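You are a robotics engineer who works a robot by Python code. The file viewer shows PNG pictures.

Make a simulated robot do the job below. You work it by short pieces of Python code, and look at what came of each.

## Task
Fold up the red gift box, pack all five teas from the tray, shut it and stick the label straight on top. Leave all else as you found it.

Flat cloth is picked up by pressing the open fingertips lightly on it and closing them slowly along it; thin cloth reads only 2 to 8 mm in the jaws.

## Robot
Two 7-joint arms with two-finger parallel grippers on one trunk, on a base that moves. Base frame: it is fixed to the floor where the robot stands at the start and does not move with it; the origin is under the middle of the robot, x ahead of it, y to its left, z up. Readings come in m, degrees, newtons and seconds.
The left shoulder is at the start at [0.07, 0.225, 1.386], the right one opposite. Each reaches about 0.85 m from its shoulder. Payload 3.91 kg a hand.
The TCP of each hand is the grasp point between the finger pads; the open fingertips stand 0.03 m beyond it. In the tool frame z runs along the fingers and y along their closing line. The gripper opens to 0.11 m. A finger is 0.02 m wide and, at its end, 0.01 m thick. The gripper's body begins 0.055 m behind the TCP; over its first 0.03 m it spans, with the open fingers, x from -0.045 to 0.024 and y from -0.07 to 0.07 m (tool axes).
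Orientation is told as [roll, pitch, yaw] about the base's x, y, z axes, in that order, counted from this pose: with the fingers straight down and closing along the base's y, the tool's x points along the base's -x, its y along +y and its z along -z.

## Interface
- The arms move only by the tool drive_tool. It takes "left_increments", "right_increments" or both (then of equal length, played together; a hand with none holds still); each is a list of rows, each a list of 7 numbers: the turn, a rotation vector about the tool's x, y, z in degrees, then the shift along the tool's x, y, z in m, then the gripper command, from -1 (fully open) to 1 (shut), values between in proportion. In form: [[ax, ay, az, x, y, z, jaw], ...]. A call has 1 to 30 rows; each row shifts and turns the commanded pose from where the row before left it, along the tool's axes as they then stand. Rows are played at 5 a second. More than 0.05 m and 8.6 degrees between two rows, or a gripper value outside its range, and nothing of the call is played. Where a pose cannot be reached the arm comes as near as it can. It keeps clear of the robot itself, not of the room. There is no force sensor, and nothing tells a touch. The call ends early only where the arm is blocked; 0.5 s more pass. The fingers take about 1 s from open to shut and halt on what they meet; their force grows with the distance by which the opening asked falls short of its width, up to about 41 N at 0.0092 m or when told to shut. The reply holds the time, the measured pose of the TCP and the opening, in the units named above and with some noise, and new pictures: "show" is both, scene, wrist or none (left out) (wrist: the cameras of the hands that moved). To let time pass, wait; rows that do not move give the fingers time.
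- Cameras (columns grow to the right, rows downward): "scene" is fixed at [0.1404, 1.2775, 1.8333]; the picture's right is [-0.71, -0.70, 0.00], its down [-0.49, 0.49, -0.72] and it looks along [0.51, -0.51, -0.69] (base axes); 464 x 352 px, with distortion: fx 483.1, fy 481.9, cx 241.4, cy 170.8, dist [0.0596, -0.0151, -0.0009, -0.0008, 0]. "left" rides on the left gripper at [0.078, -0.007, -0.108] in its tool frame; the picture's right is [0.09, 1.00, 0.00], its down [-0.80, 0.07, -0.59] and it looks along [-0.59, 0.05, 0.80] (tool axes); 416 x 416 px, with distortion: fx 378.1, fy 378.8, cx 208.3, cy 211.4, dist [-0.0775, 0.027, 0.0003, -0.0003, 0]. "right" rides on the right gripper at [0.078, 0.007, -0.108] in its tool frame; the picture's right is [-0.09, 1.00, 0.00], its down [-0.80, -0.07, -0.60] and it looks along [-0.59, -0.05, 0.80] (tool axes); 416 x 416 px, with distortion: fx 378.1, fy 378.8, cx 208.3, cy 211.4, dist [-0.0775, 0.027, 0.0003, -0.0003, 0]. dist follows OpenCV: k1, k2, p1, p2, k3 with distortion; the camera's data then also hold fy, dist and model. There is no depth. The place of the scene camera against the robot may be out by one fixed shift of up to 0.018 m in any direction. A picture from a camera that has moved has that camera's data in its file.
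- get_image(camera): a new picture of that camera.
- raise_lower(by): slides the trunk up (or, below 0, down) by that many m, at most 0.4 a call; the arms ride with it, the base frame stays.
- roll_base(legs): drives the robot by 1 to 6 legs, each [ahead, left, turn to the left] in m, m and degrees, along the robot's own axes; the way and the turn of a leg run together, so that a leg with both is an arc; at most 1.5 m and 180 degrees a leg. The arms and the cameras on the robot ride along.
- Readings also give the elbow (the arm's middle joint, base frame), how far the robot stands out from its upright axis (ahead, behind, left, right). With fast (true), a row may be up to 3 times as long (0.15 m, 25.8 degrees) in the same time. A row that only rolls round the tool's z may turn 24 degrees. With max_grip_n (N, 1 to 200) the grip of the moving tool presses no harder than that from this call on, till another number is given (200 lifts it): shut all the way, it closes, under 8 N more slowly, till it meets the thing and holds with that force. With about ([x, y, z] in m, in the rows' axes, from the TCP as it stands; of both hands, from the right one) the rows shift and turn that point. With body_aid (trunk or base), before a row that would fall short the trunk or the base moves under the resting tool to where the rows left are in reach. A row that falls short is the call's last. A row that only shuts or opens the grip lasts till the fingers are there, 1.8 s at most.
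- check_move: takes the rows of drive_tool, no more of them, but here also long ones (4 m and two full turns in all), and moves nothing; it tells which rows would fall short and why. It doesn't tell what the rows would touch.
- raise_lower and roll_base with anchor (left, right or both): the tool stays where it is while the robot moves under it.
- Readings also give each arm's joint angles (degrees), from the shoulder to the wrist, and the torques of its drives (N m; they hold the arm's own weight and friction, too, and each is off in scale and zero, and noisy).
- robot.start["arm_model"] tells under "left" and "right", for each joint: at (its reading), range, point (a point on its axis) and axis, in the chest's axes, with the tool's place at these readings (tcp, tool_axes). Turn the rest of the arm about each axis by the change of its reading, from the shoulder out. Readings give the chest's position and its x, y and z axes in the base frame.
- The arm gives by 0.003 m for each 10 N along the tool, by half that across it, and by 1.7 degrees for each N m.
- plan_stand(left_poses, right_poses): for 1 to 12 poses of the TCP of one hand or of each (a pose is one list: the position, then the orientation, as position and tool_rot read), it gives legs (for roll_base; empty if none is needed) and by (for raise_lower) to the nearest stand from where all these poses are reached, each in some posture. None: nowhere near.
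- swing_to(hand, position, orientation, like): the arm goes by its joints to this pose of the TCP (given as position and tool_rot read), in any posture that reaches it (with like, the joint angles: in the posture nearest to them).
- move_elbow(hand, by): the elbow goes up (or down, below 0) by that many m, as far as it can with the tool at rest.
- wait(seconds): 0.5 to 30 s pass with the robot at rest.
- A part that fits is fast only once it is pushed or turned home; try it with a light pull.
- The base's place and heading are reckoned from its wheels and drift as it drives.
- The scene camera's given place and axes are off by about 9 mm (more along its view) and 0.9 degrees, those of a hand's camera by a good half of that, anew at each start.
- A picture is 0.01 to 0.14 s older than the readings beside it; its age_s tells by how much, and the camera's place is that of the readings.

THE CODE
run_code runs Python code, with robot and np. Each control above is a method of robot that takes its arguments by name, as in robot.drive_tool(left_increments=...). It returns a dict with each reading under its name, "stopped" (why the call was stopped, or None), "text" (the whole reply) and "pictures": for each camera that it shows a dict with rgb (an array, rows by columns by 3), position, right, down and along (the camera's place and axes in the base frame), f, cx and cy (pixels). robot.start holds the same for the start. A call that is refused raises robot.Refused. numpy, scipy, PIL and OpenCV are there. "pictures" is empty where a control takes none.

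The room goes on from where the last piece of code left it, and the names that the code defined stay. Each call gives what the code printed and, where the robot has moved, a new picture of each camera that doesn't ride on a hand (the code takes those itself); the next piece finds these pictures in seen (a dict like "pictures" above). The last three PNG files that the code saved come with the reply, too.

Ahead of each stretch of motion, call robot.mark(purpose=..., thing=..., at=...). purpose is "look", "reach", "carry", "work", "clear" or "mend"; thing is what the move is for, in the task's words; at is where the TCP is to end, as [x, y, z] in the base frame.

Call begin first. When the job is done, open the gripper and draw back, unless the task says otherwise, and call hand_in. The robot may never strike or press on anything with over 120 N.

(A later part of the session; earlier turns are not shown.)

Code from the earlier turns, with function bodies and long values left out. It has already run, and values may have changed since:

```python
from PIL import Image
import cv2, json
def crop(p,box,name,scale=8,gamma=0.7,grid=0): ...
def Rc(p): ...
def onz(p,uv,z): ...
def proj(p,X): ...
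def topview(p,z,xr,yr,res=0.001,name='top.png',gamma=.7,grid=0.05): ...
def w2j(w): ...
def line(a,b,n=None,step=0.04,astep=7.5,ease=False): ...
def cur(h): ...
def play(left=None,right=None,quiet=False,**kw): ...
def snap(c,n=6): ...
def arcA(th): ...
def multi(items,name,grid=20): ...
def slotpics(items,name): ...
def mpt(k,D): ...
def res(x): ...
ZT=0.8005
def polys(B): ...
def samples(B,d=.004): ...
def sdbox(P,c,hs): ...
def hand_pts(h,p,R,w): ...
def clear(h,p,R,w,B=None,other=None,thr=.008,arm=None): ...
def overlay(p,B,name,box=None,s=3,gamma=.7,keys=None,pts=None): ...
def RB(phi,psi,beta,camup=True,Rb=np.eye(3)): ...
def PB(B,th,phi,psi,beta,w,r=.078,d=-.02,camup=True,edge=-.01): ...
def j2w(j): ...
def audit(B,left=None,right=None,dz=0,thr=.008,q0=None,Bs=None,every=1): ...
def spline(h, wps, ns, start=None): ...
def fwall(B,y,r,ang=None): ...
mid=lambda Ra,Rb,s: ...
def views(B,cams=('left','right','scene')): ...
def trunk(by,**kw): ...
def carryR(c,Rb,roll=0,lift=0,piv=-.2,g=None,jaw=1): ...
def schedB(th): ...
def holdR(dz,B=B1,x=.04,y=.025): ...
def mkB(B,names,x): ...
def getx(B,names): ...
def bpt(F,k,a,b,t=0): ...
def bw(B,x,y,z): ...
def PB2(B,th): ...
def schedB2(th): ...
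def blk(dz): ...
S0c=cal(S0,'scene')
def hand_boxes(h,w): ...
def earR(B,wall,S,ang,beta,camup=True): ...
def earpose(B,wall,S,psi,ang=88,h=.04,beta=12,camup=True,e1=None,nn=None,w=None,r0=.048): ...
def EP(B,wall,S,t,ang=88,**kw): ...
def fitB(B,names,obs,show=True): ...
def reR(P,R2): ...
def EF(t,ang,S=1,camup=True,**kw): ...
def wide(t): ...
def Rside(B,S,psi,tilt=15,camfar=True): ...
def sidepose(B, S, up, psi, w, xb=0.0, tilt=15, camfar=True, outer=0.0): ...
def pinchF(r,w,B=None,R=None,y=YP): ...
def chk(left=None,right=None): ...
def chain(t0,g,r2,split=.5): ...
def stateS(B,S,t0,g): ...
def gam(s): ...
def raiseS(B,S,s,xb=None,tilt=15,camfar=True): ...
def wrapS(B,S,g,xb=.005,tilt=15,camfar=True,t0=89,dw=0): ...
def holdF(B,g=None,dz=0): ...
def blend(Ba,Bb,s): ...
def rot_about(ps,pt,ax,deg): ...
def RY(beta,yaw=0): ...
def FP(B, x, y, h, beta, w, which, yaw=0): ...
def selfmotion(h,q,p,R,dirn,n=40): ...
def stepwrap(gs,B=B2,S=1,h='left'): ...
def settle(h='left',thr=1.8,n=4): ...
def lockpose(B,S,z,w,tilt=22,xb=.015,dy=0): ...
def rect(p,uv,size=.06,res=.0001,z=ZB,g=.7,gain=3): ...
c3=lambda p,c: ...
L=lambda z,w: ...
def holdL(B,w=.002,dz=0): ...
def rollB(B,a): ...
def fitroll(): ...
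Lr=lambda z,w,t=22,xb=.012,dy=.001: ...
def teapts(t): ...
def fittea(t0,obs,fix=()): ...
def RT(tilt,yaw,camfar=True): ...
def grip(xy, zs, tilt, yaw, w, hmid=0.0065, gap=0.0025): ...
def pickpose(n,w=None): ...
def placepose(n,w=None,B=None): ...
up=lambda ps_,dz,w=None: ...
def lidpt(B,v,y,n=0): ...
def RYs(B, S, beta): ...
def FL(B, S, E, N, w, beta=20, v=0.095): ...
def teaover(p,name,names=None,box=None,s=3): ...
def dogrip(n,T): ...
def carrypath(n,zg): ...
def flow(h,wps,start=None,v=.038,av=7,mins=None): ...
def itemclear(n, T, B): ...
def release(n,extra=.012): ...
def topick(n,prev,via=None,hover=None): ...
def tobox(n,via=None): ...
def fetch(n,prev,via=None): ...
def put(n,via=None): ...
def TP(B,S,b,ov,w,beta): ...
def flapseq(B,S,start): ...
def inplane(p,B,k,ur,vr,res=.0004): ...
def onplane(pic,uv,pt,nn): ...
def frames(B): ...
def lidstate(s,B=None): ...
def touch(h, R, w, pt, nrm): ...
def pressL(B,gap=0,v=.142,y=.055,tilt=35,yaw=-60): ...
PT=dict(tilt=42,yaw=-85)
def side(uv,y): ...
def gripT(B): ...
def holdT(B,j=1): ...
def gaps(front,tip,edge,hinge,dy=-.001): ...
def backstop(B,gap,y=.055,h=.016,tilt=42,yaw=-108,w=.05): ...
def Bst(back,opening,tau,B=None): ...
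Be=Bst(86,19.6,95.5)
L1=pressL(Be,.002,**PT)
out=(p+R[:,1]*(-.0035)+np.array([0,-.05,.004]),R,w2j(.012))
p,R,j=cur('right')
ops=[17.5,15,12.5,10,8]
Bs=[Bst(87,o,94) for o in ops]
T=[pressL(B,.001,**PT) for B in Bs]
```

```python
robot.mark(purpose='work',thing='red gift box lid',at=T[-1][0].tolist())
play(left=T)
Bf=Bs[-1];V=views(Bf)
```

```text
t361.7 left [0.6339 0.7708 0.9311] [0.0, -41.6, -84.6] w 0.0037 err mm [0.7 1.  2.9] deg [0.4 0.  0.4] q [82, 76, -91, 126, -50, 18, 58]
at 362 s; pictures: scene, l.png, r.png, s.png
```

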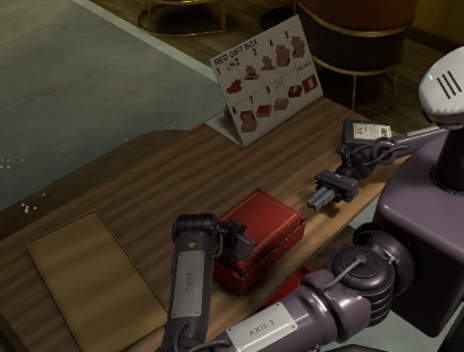

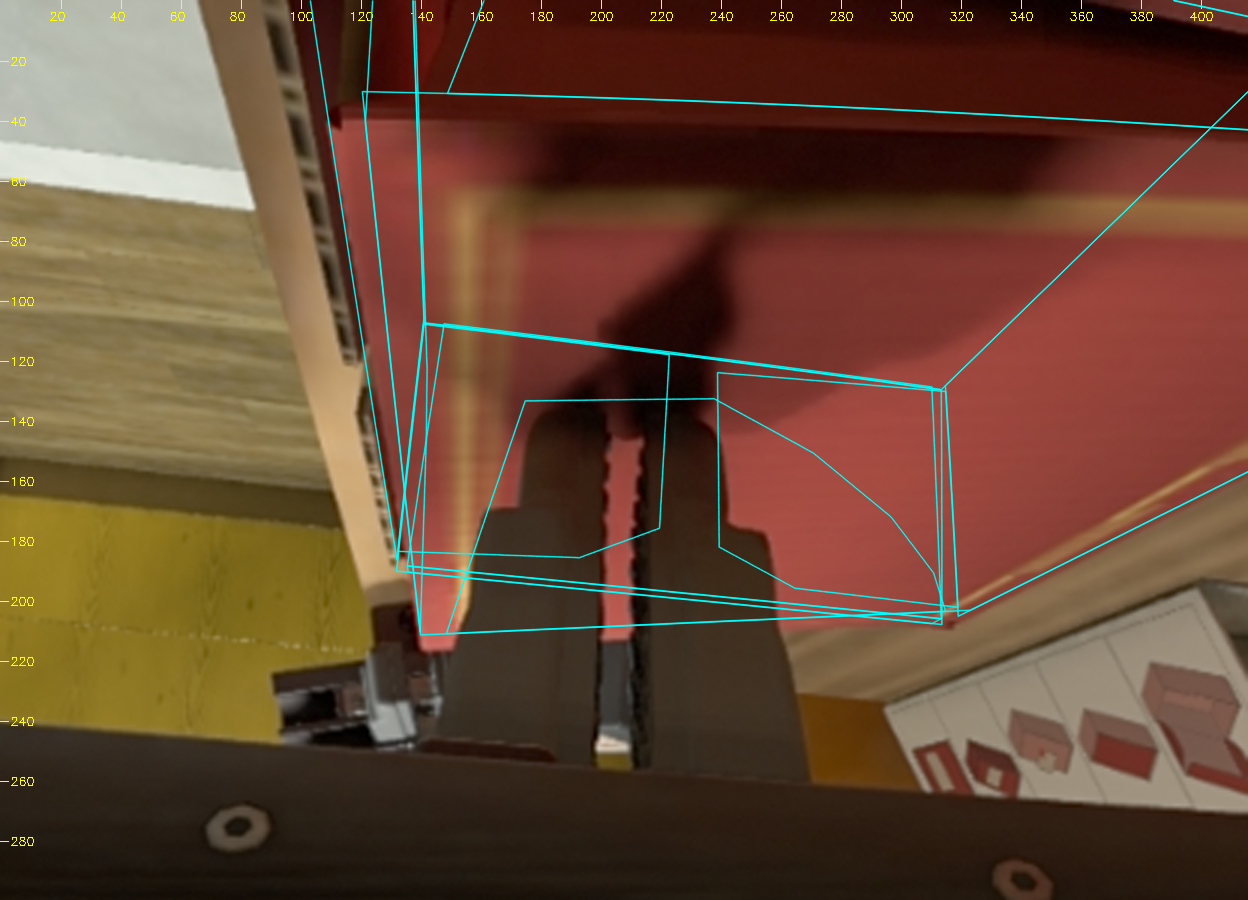

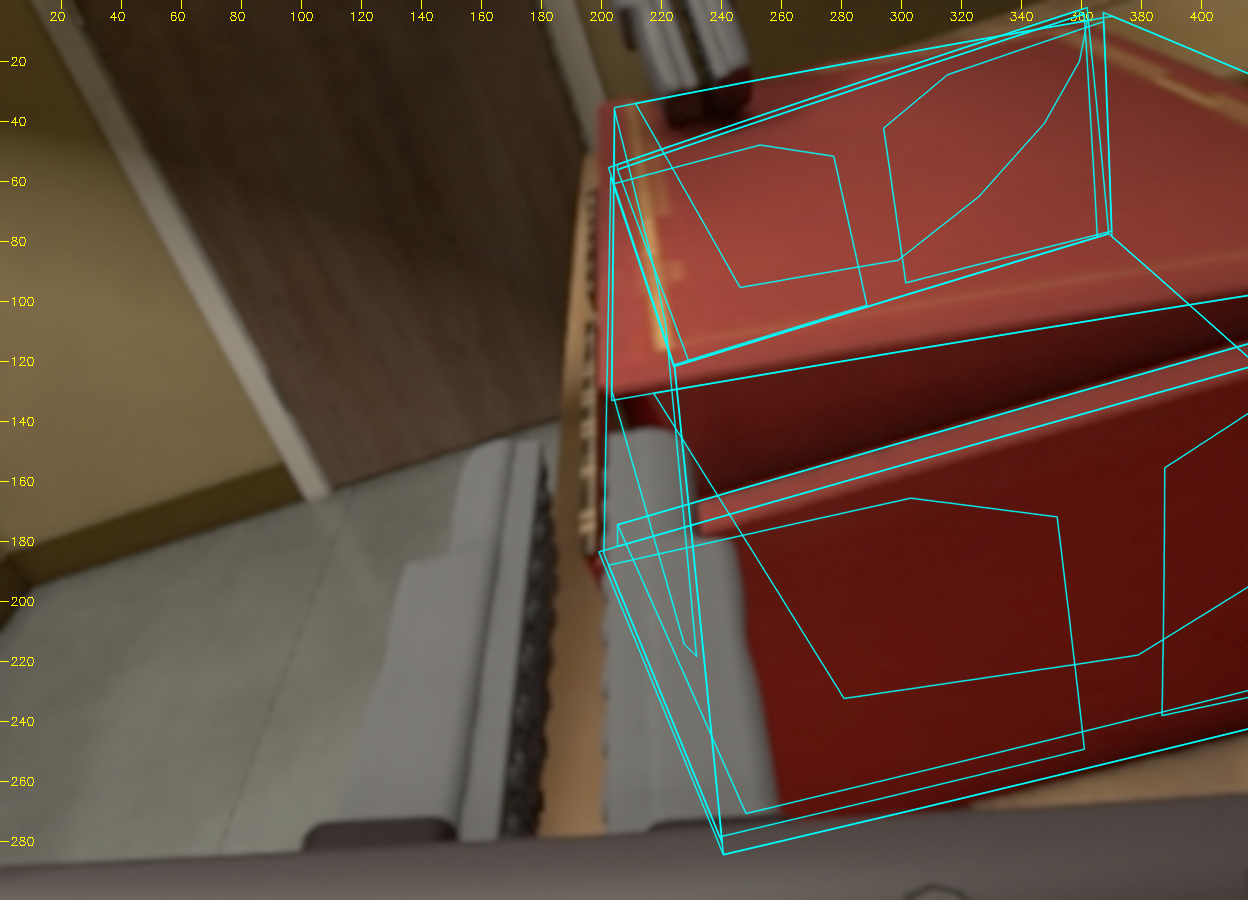

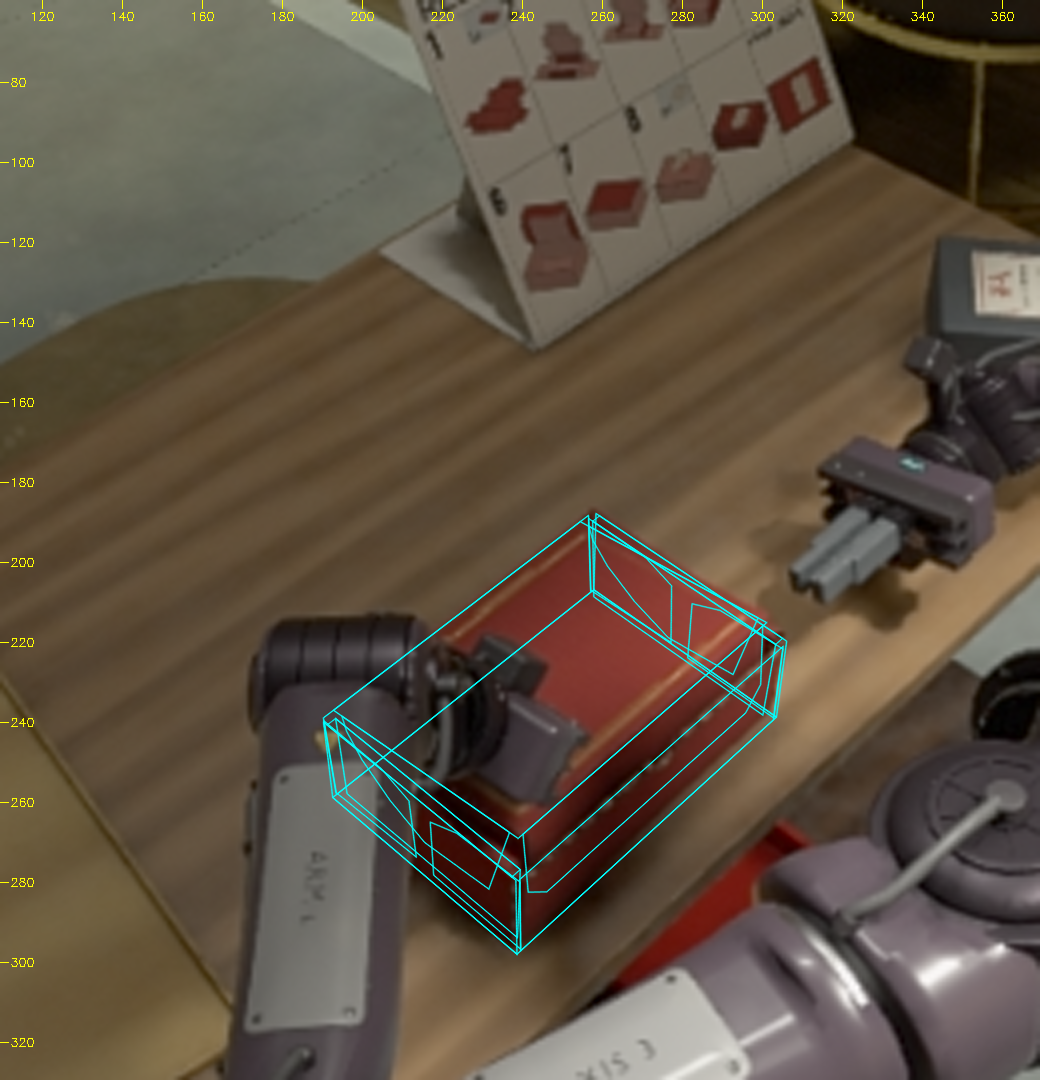

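```python
ops=[6,4,2,0.5,-0.7]
Bs=[Bst(87.5,o,92) for o in ops]
T=[pressL(B,.0,**PT) for B in Bs]
print(audit(Be,left=T,Bs=Bs,thr=.006))
robot.mark(purpose='work',thing='red gift box lid',at=T[-1][0].tolist())
play(left=T)
Bf=Bst(88,0,90);V=views(Bf)
```

```text
0 left e0.000  [(0, 'f-', 'lid'), (2, 'f+', 'lid')]
1 left e0.000  [(0, 'f-', 'lid'), (1, 'f+', 'lid')]
2 left e0.000  [(0, 'f+', 'lid'), (0, 'f-', 'lid')]
3 left e0.000  [(0, 'f+', 'lid'), (0, 'f-', 'lid')]
4 left e0.000  [(0, 'f+', 'lid'), (0, 'f-', 'lid')]
{'left': array([ 72.43526121,  76.82553151, -85.85071643, 125.64210616,
       -48.3818874 ,  15.51506787,  53.48648225])}
t363.1 left [0.6216 0.7699 0.9067] [-0.1, -41.7, -84.6] w 0.004 err mm [1.7 1.1 0.9] deg [0.3 0.1 0.3] q [79, 77, -92, 127, -47, 15, 55]
at 363 s; pictures: scene, l.png, r.png, s.png
```

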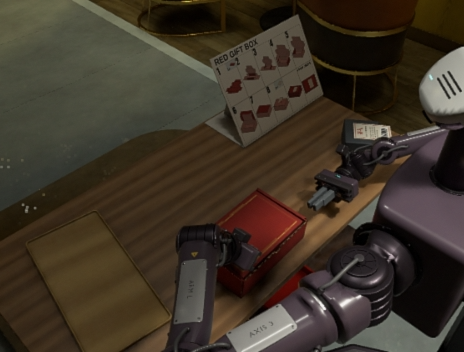

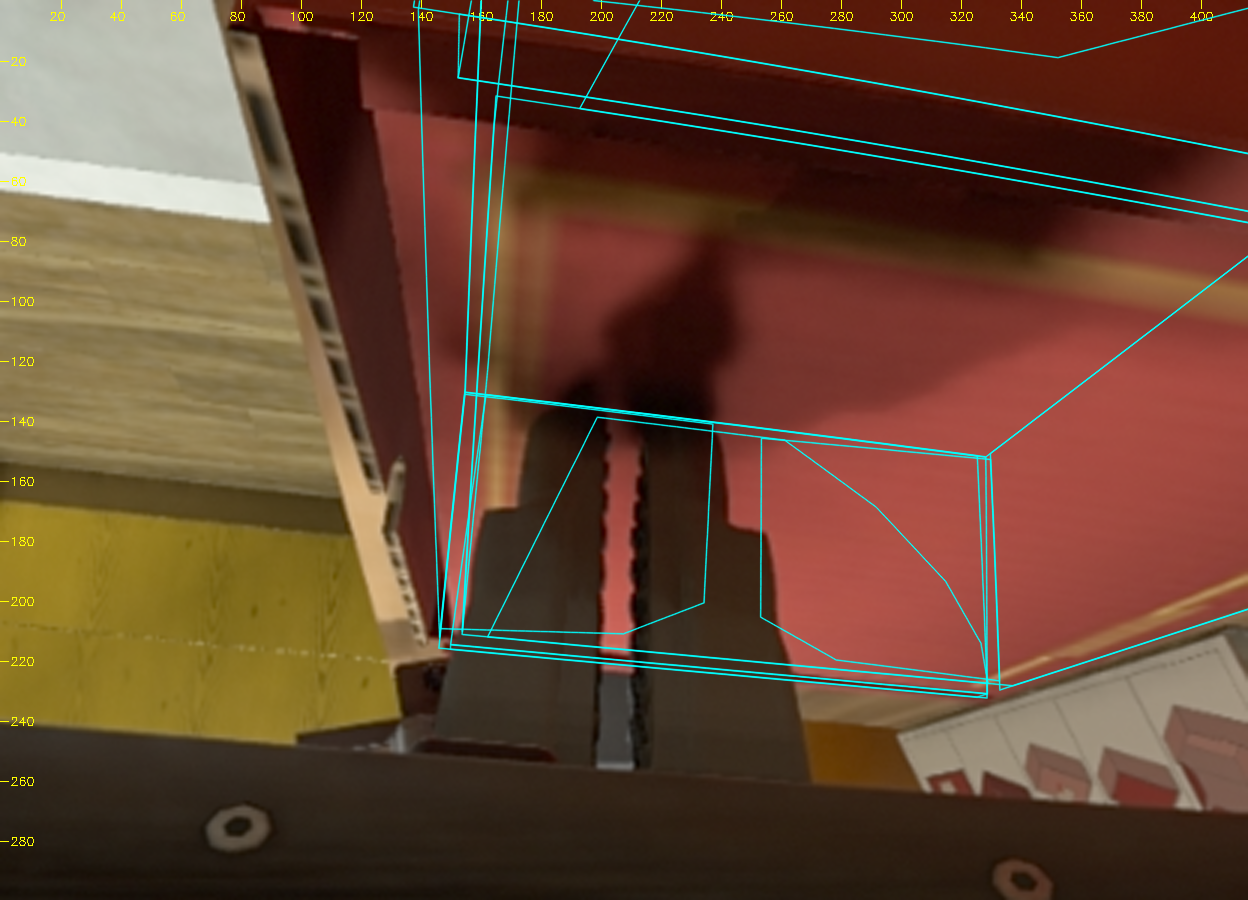

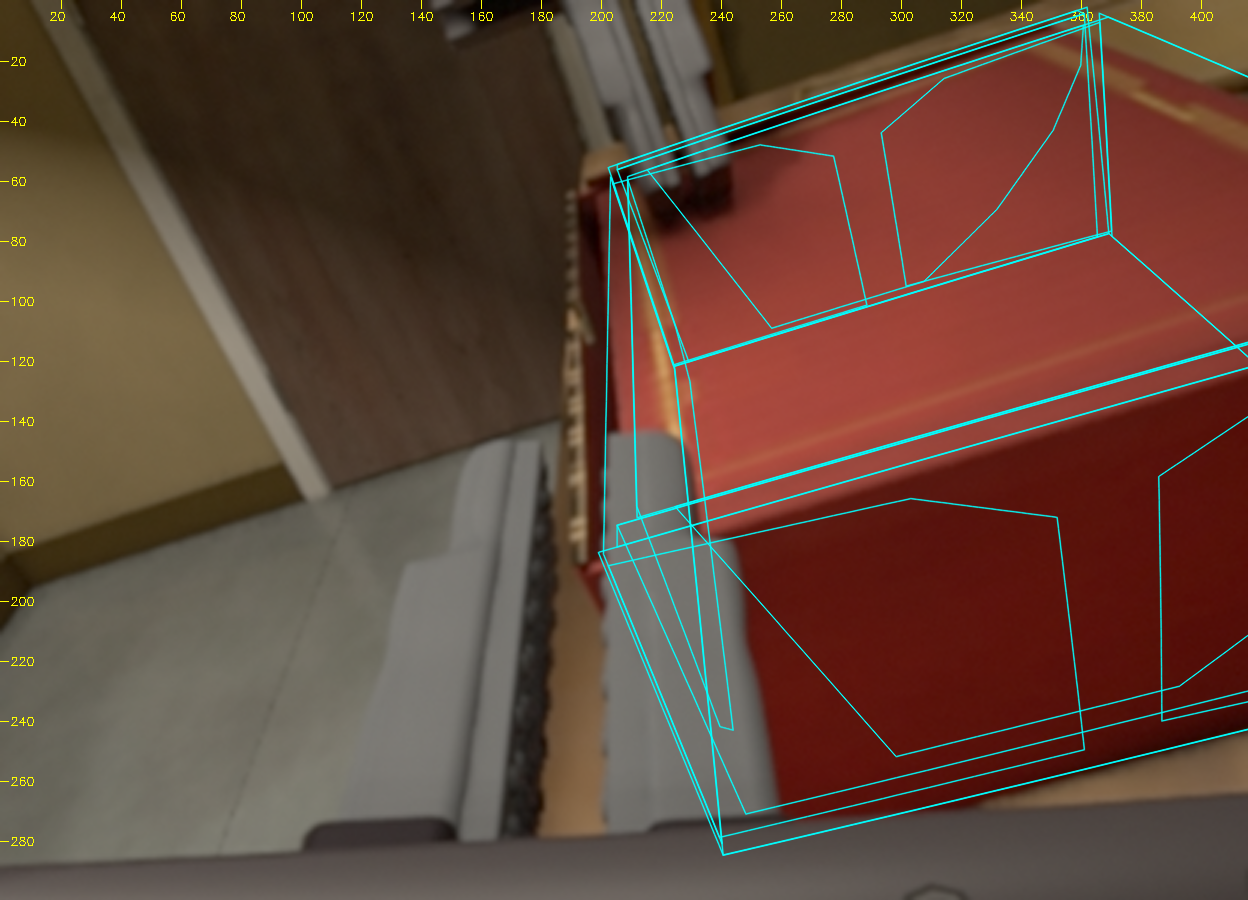

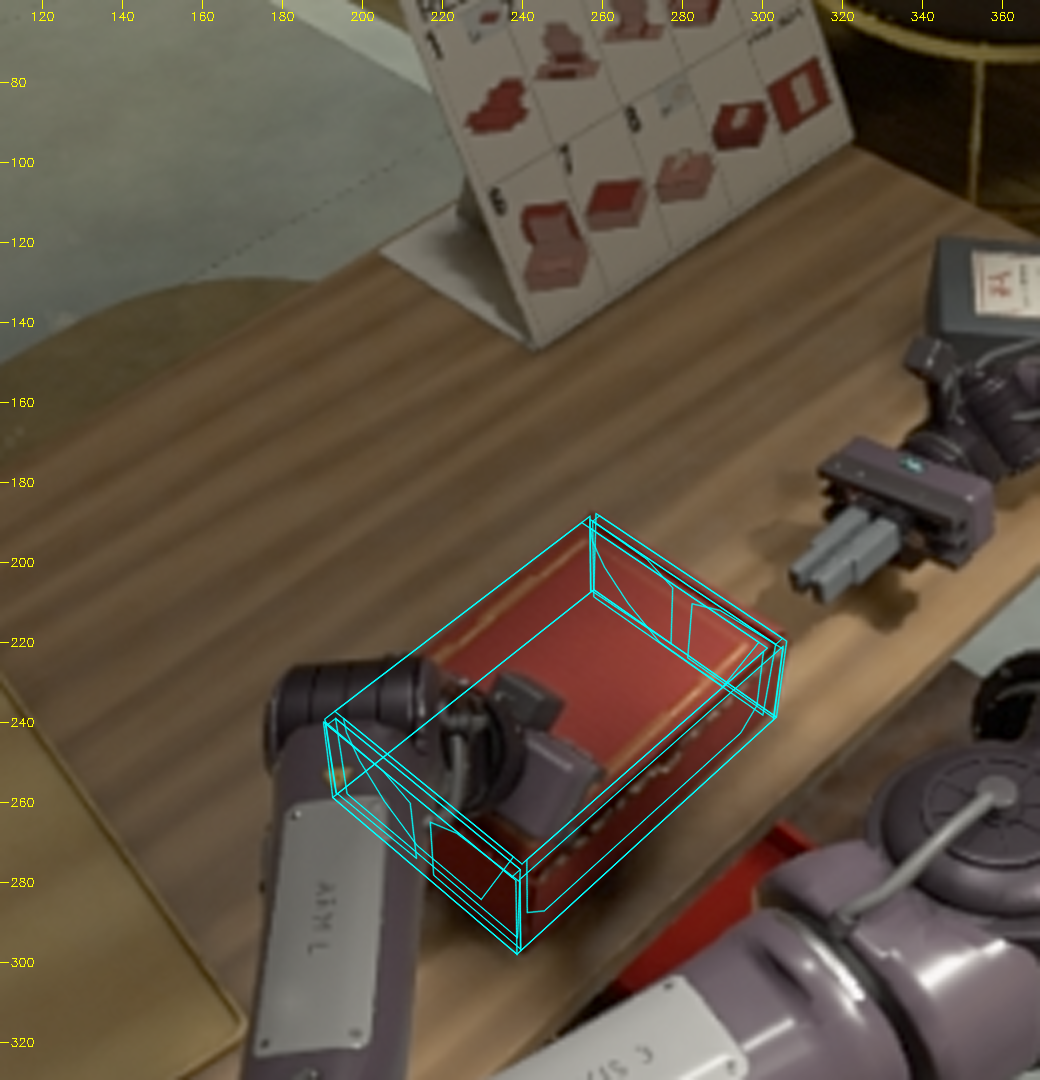

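```python
p,R,j=cur('left')
T=[(p+[0,0,-.0018],R,j),(p+[0,0,-.0035],R,j)]
robot.mark(purpose='work',thing='red gift box lid',at=T[-1][0].tolist())
play(left=T)
V=views(None)
```

```text
t363.9 left [0.6204 0.7697 0.9057] [0.1, -41.8, -84.7] w 0.004 err mm [0.5 0.9 3.4] deg [ 0.2 -0.1  0.4] q [79, 77, -92, 127, -47, 15, 55]
at 364 s; pictures: scene, l.png, r.png, s.png
```

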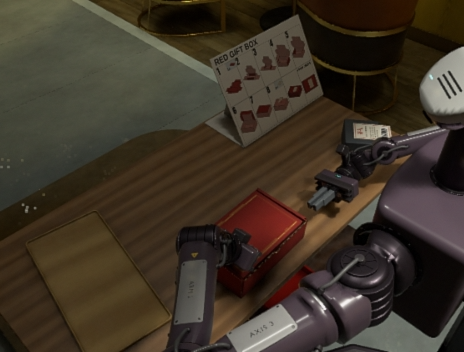

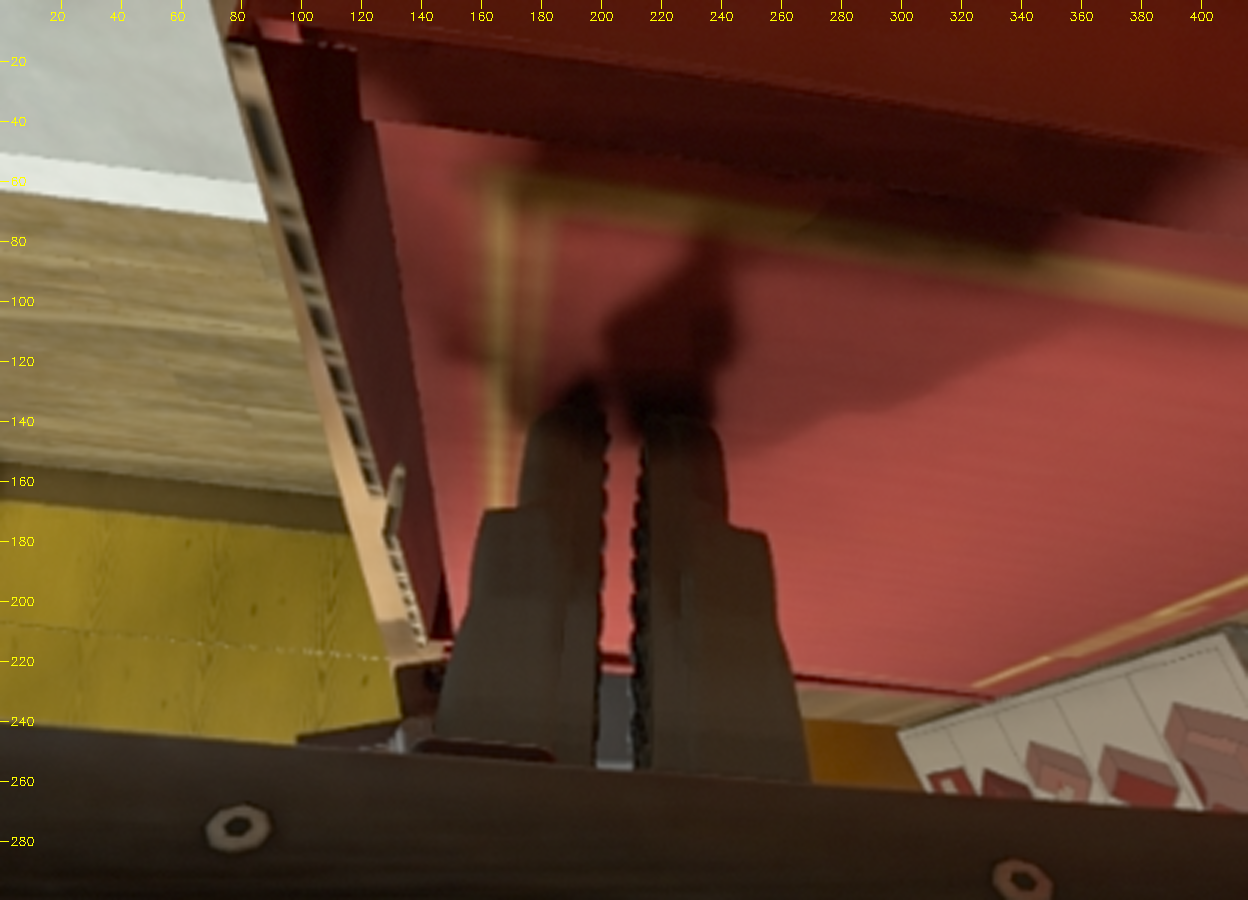

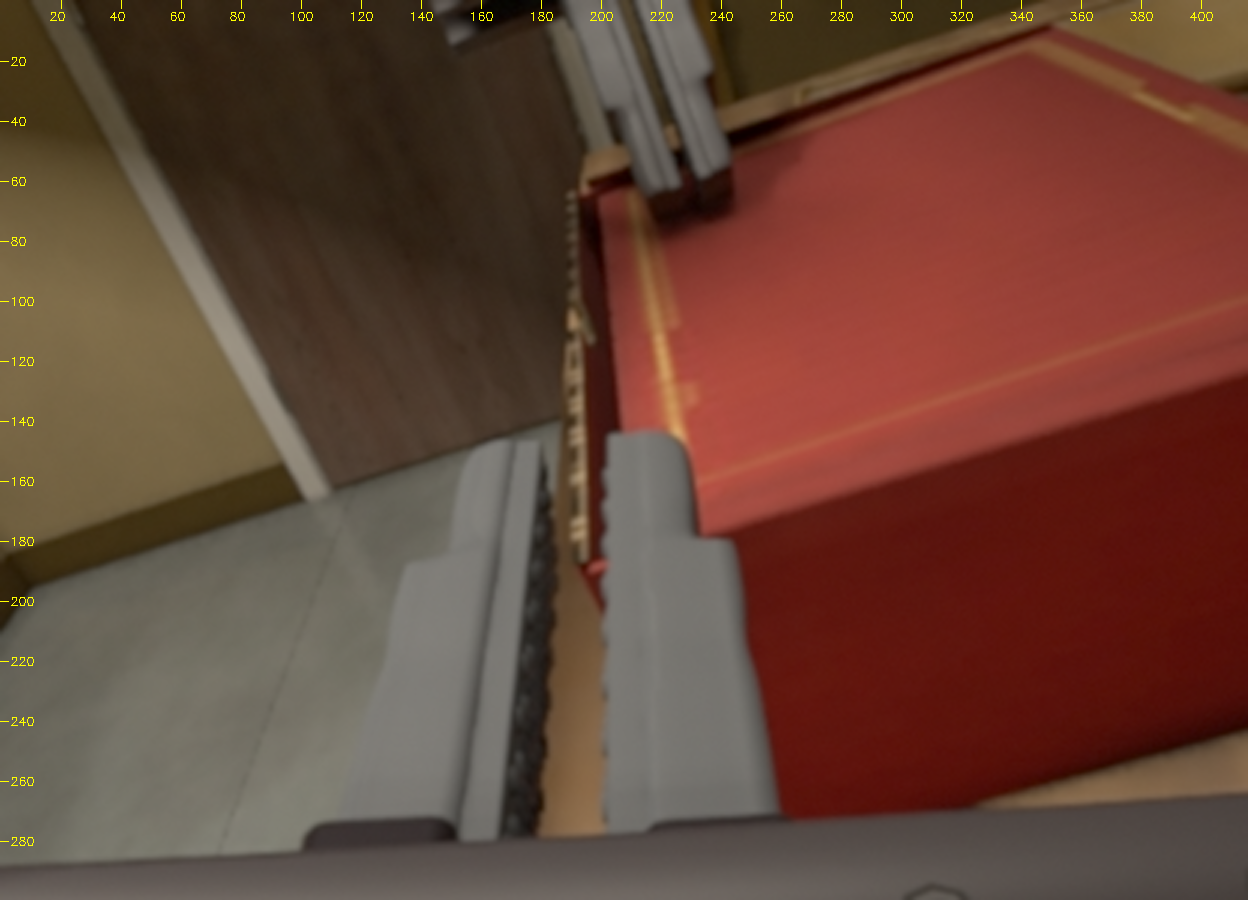

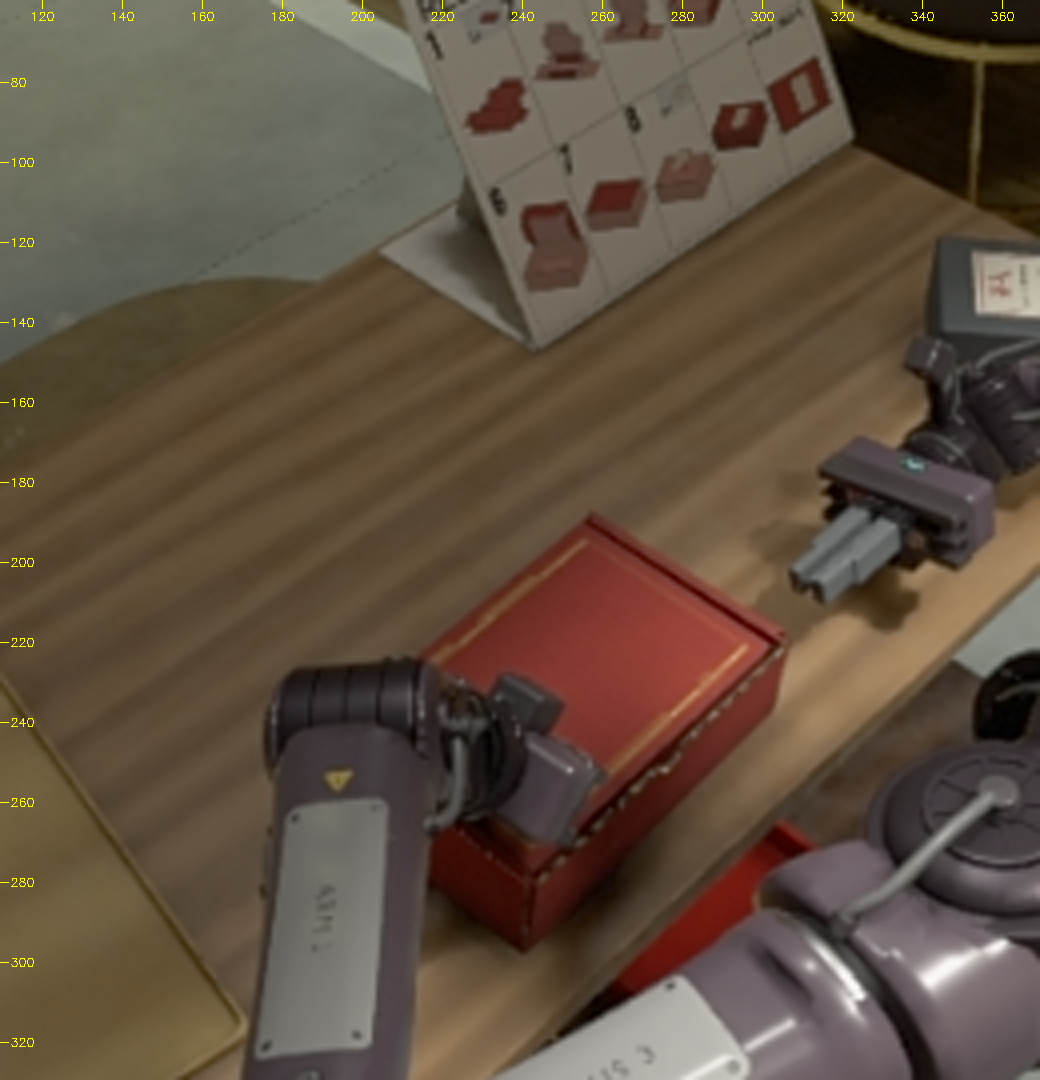

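```python
S=snap('scene',24)
crop(S,(330,108,410,178),'a.png',12,gamma=.8,grid=10)
crop(S,(255,40,330,125),'b.png',12,gamma=.7,grid=10)
topview(S,0.89,(.58,.82),(.02,.30),res=.0003,name='top.png',grid=.02)
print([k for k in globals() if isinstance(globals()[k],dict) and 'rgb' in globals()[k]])
```

```text
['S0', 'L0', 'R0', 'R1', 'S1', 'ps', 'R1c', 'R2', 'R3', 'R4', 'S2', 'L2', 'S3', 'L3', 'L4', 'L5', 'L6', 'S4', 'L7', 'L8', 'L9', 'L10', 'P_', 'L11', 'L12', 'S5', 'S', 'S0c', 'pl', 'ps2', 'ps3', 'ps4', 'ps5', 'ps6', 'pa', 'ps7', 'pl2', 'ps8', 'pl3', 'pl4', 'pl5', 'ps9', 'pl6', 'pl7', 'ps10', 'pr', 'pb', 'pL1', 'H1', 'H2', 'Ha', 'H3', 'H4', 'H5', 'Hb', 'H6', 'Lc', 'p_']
at 364 s; pictures: a.png, b.png, top.png
```

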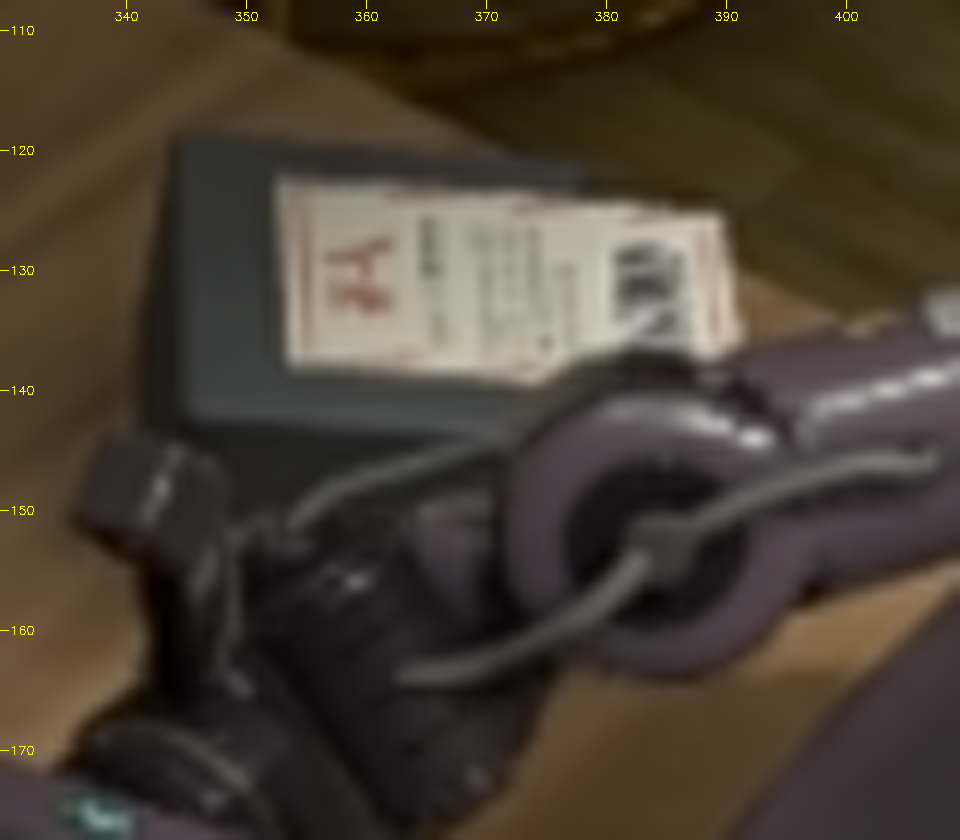

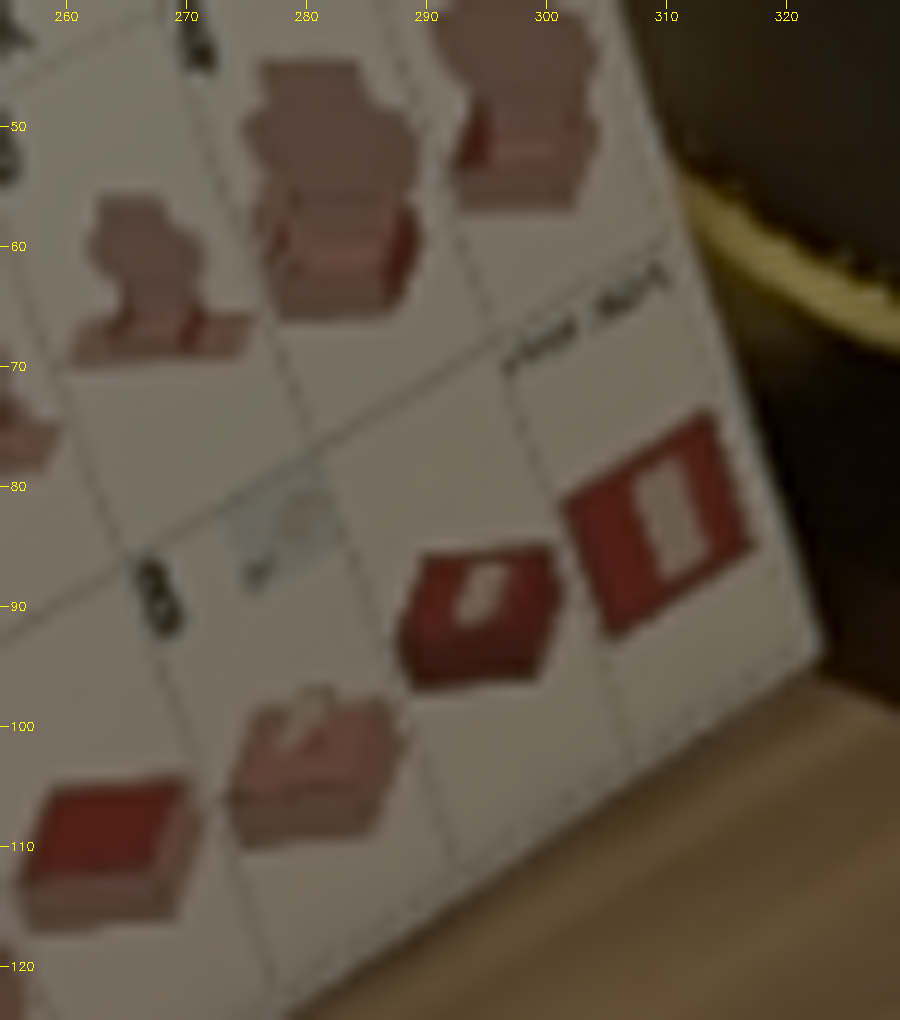

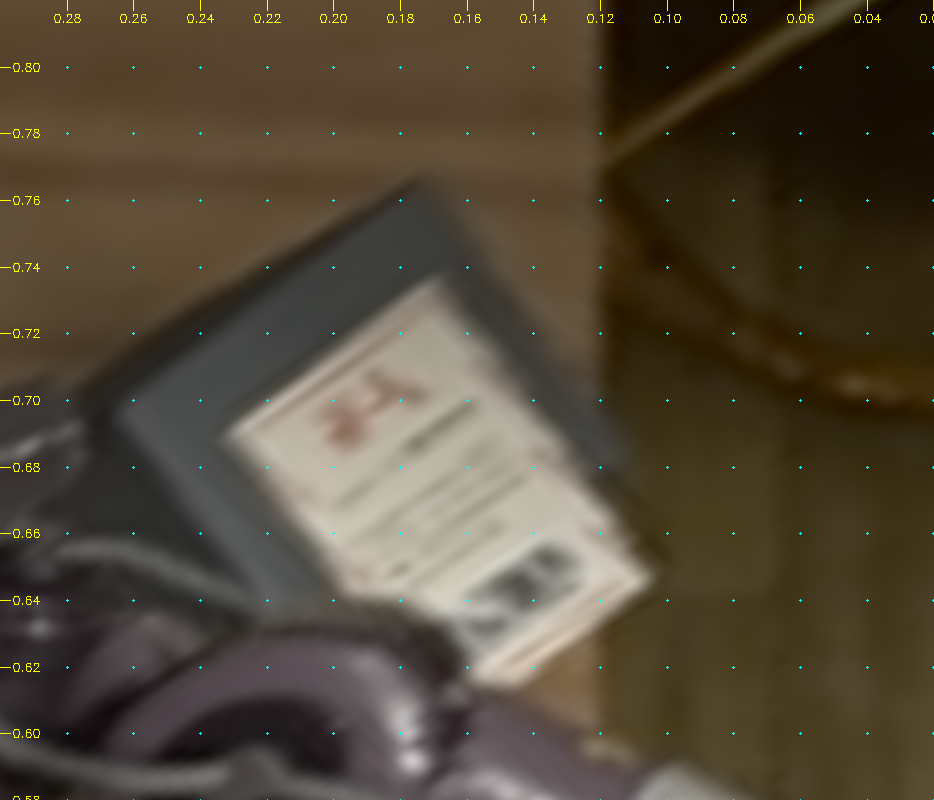

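```python
def allpics():
    out={}
    for k,v in list(globals().items()):
        if isinstance(v,dict):
            if 'rgb' in v and 'position' in v: out[k]=v
            else:
                for kk,vv in list(v.items()):
                    if isinstance(vv,dict) and 'rgb' in vv and 'position' in vv: out[k+'.'+str(kk)]=vv
    return out
AP=allpics()
for name,P in (('label',np.array([.68,.15,.88])),('card',np.array([1.0,.15,.88]))):
    print(name)
    for k,v in AP.items():
        try:
            Xc=(P-v['position'])@Rc(v)
            if Xc[2]<.05 or max(abs(Xc[0]),abs(Xc[1]))>Xc[2]*.62: continue
            if v['rgb'].shape[1]>420: continue
            print(' ',k,proj(v,P[None])[0].round(),round(np.linalg.norm(Xc),2),np.round(v['position'],2))
        except Exception as e: print(k,e)
crop(S0c,(330,108,410,178),'a.png',12,gamma=.8,grid=10)
```

```text
label
  R0 [311. 339.] 0.47 [0.29 0.06 1.14]
  V.left [190. 260.] 0.75 [0.6  0.9  0.94]
  pl [170. 224.] 0.89 [0.64 1.03 1.03]
  Lc [161.   0.] 0.8 [0.77 0.93 1.05]
  p_ [161.   0.] 0.8 [0.77 0.93 1.05]
card
  L6 [409. 393.] 0.84 [0.46 0.79 0.96]
  L7 [378. 394.] 0.8 [0.54 0.79 0.99]
  L8 [352. 407.] 0.76 [0.6  0.79 0.99]
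  L9 [376. 396.] 0.79 [0.54 0.79 0.99]
  L10 [393. 400.] 0.81 [0.51 0.79 0.97]
  P_ [364. 396.] 0.78 [0.56 0.79 1.  ]
  L11 [354. 429.] 0.74 [0.62 0.79 0.97]
  L12 [365. 397.] 0.78 [0.56 0.79 1.  ]
  V.left [340. 270.] 0.85 [0.6  0.9  0.94]
  pl [300. 236.] 0.96 [0.64 1.03 1.03]
  Lc [324.  33.] 0.83 [0.77 0.93 1.05]
  p_ [324.  33.] 0.83 [0.77 0.93 1.05]
at 364 s; pictures: a.png
```

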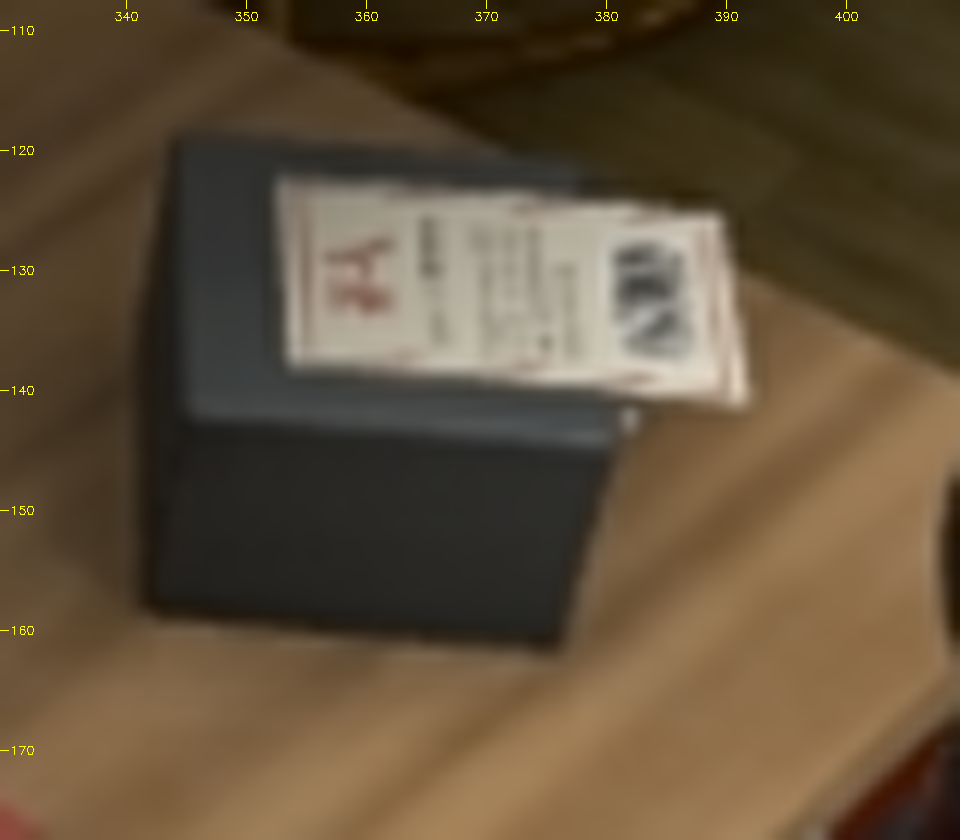

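```python
S=snap('scene',60)
crop(S,(195,5,335,155),'a.png',7,gamma=.7,grid=10)
Lp=snap('left',20)
crop(Lp,(290,200,416,280),'b.png',10,gamma=.8,grid=10)
# dispenser: vertical edges
for top,bot in (((345.2,142.3),(341.6,158.3)),((381,144.6),(376,161.6))):
    pb_=onz(S0c,np.array(bot),ZT)
    pb_=np.ravel(pb_)
    best=min((np.linalg.norm(proj(S0c,np.array([[pb_[0],pb_[1],z]]))[0]-top),z) for z in np.arange(.82,.95,.0005))
    print(pb_.round(4),best)
```

```text
[0.7116 0.2421 0.8005] (np.float64(0.5522114717892923), np.float64(0.8669999999999948))
[0.6256 0.1807 0.8005] (np.float64(0.5778735045996807), np.float64(0.8709999999999943))
at 364 s; pictures: a.png, b.png
```

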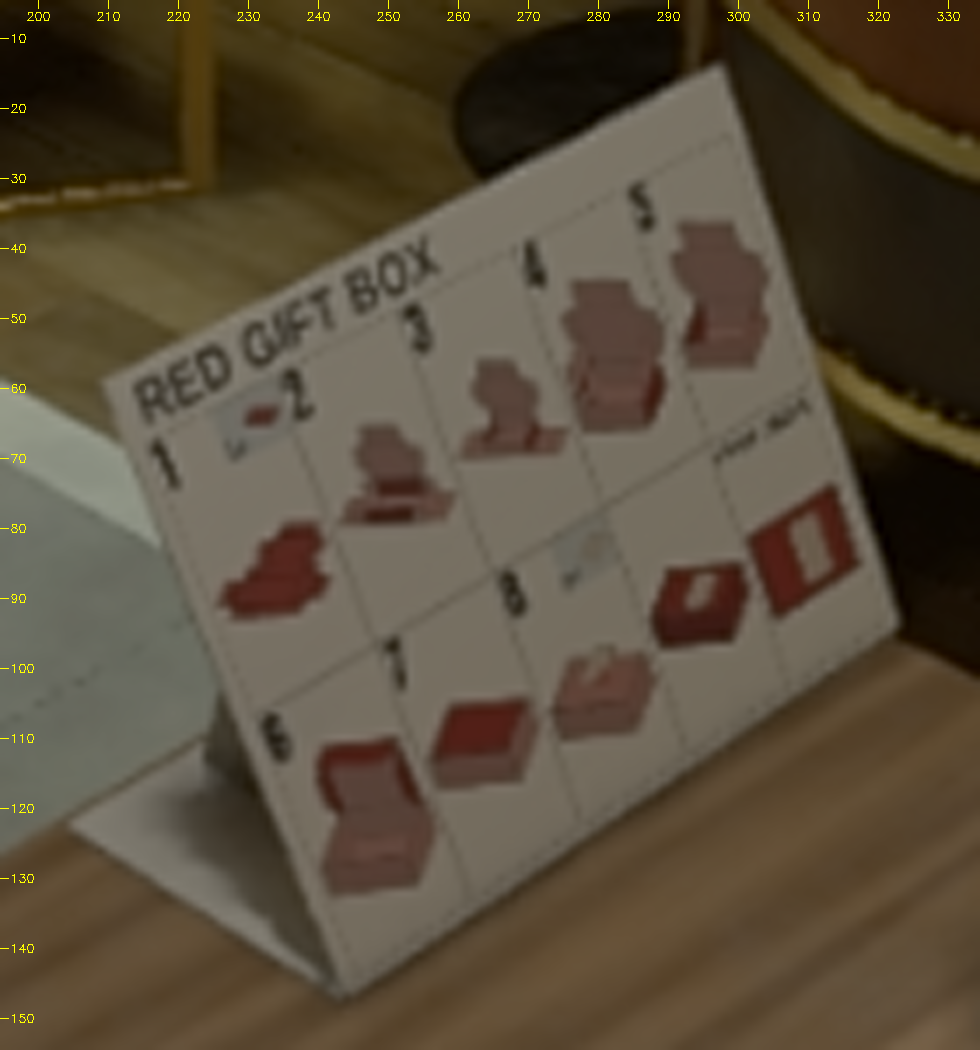

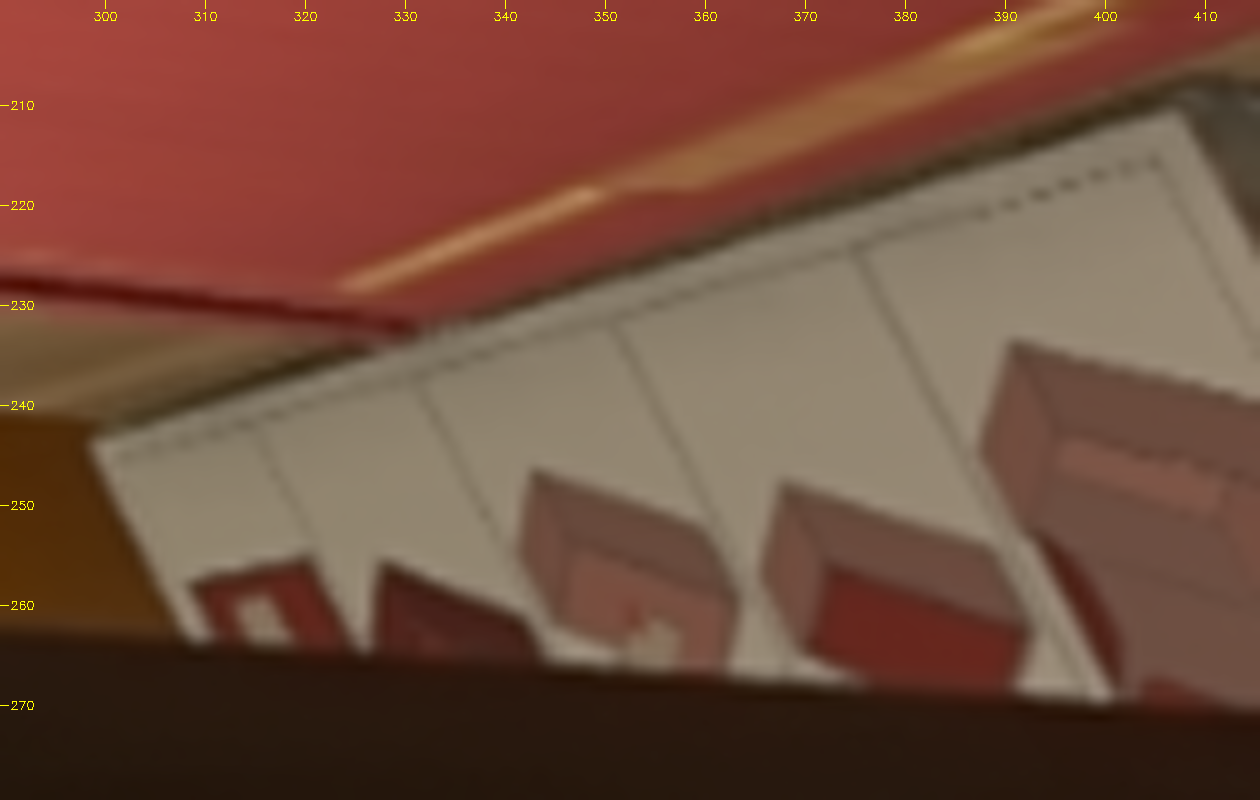

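```python
lc=np.array([(352.6,122.4),(389.4,125.6),(392.0,141.6),(353.7,138.0)])
dc=np.array([(344.2,118.6),(377.8,121.6),(381,144.6),(345.2,142.3)])
for z in (.865,.870,.875):
    P=np.array([np.ravel(onz(S0c,u,z)) for u in lc]);D=np.array([np.ravel(onz(S0c,u,z)) for u in dc])
    print(z,P.round(4).tolist(),[round(float(np.linalg.norm(P[i]-P[i-1])),4) for i in range(4)],'yaw',np.degrees(np.arctan2(*(P[0]+P[3]-P[1]-P[2])[[1,0]])).round(1))
    print('   ',D.round(4).tolist(),[round(float(np.linalg.norm(D[i]-D[i-1])),4) for i in range(4)])
cq=np.float32([(209.3,59.3),(297.7,13.3),(323.3,93.7),(243.3,147.3)])
W_,H_=1500,1050
Hm=cv2.getPerspectiveTransform(np.float32([(0,0),(W_,0),(W_,H_),(0,H_)]),cq)
a=S.get('rgbf',S['rgb']).astype(np.float32)
o=cv2.warpPerspective(a,Hm,(W_,H_),flags=cv2.INTER_CUBIC|cv2.WARP_INVERSE_MAP)
o=np.clip((np.clip(o,0,255)/255)**.7*300,0,255).astype(np.uint8)
Image.fromarray(o[520:,560:]).save('a.png')
g=o[520:,560:,1]; Image.fromarray(g).save('b.png')
topview(S0c,0.87,(.58,.82),(.02,.30),res=.0003,name='top.png',grid=.02);
```

```text
0.865 [[0.7522, 0.1416, 0.865], [0.6589, 0.0754, 0.865], [0.6107, 0.1381, 0.865], [0.7046, 0.2041, 0.865]] [0.0786, 0.1145, 0.0791, 0.1147] yaw 35.2
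    [[0.7833, 0.1437, 0.865], [0.6966, 0.0829, 0.865], [0.627, 0.1733, 0.865], [0.7113, 0.2391, 0.865]] [0.1194, 0.1059, 0.1141, 0.107]
0.87 [[0.7491, 0.1475, 0.87], [0.6562, 0.0816, 0.87], [0.6083, 0.144, 0.87], [0.7017, 0.2096, 0.87]] [0.0782, 0.1139, 0.0787, 0.1141] yaw 35.2
    [[0.78, 0.1496, 0.87], [0.6937, 0.0891, 0.87], [0.6245, 0.1789, 0.87], [0.7084, 0.2444, 0.87]] [0.1188, 0.1054, 0.1135, 0.1064]
0.875 [[0.7459, 0.1533, 0.875], [0.6535, 0.0878, 0.875], [0.6059, 0.1499, 0.875], [0.6988, 0.2152, 0.875]] [0.0778, 0.1133, 0.0783, 0.1135] yaw 35.2
    [[0.7767, 0.1554, 0.875], [0.6909, 0.0952, 0.875], [0.622, 0.1846, 0.875], [0.7055, 0.2498, 0.875]] [0.1182, 0.1048, 0.1129, 0.1059]
at 364 s; pictures: a.png, b.png, top.png
```

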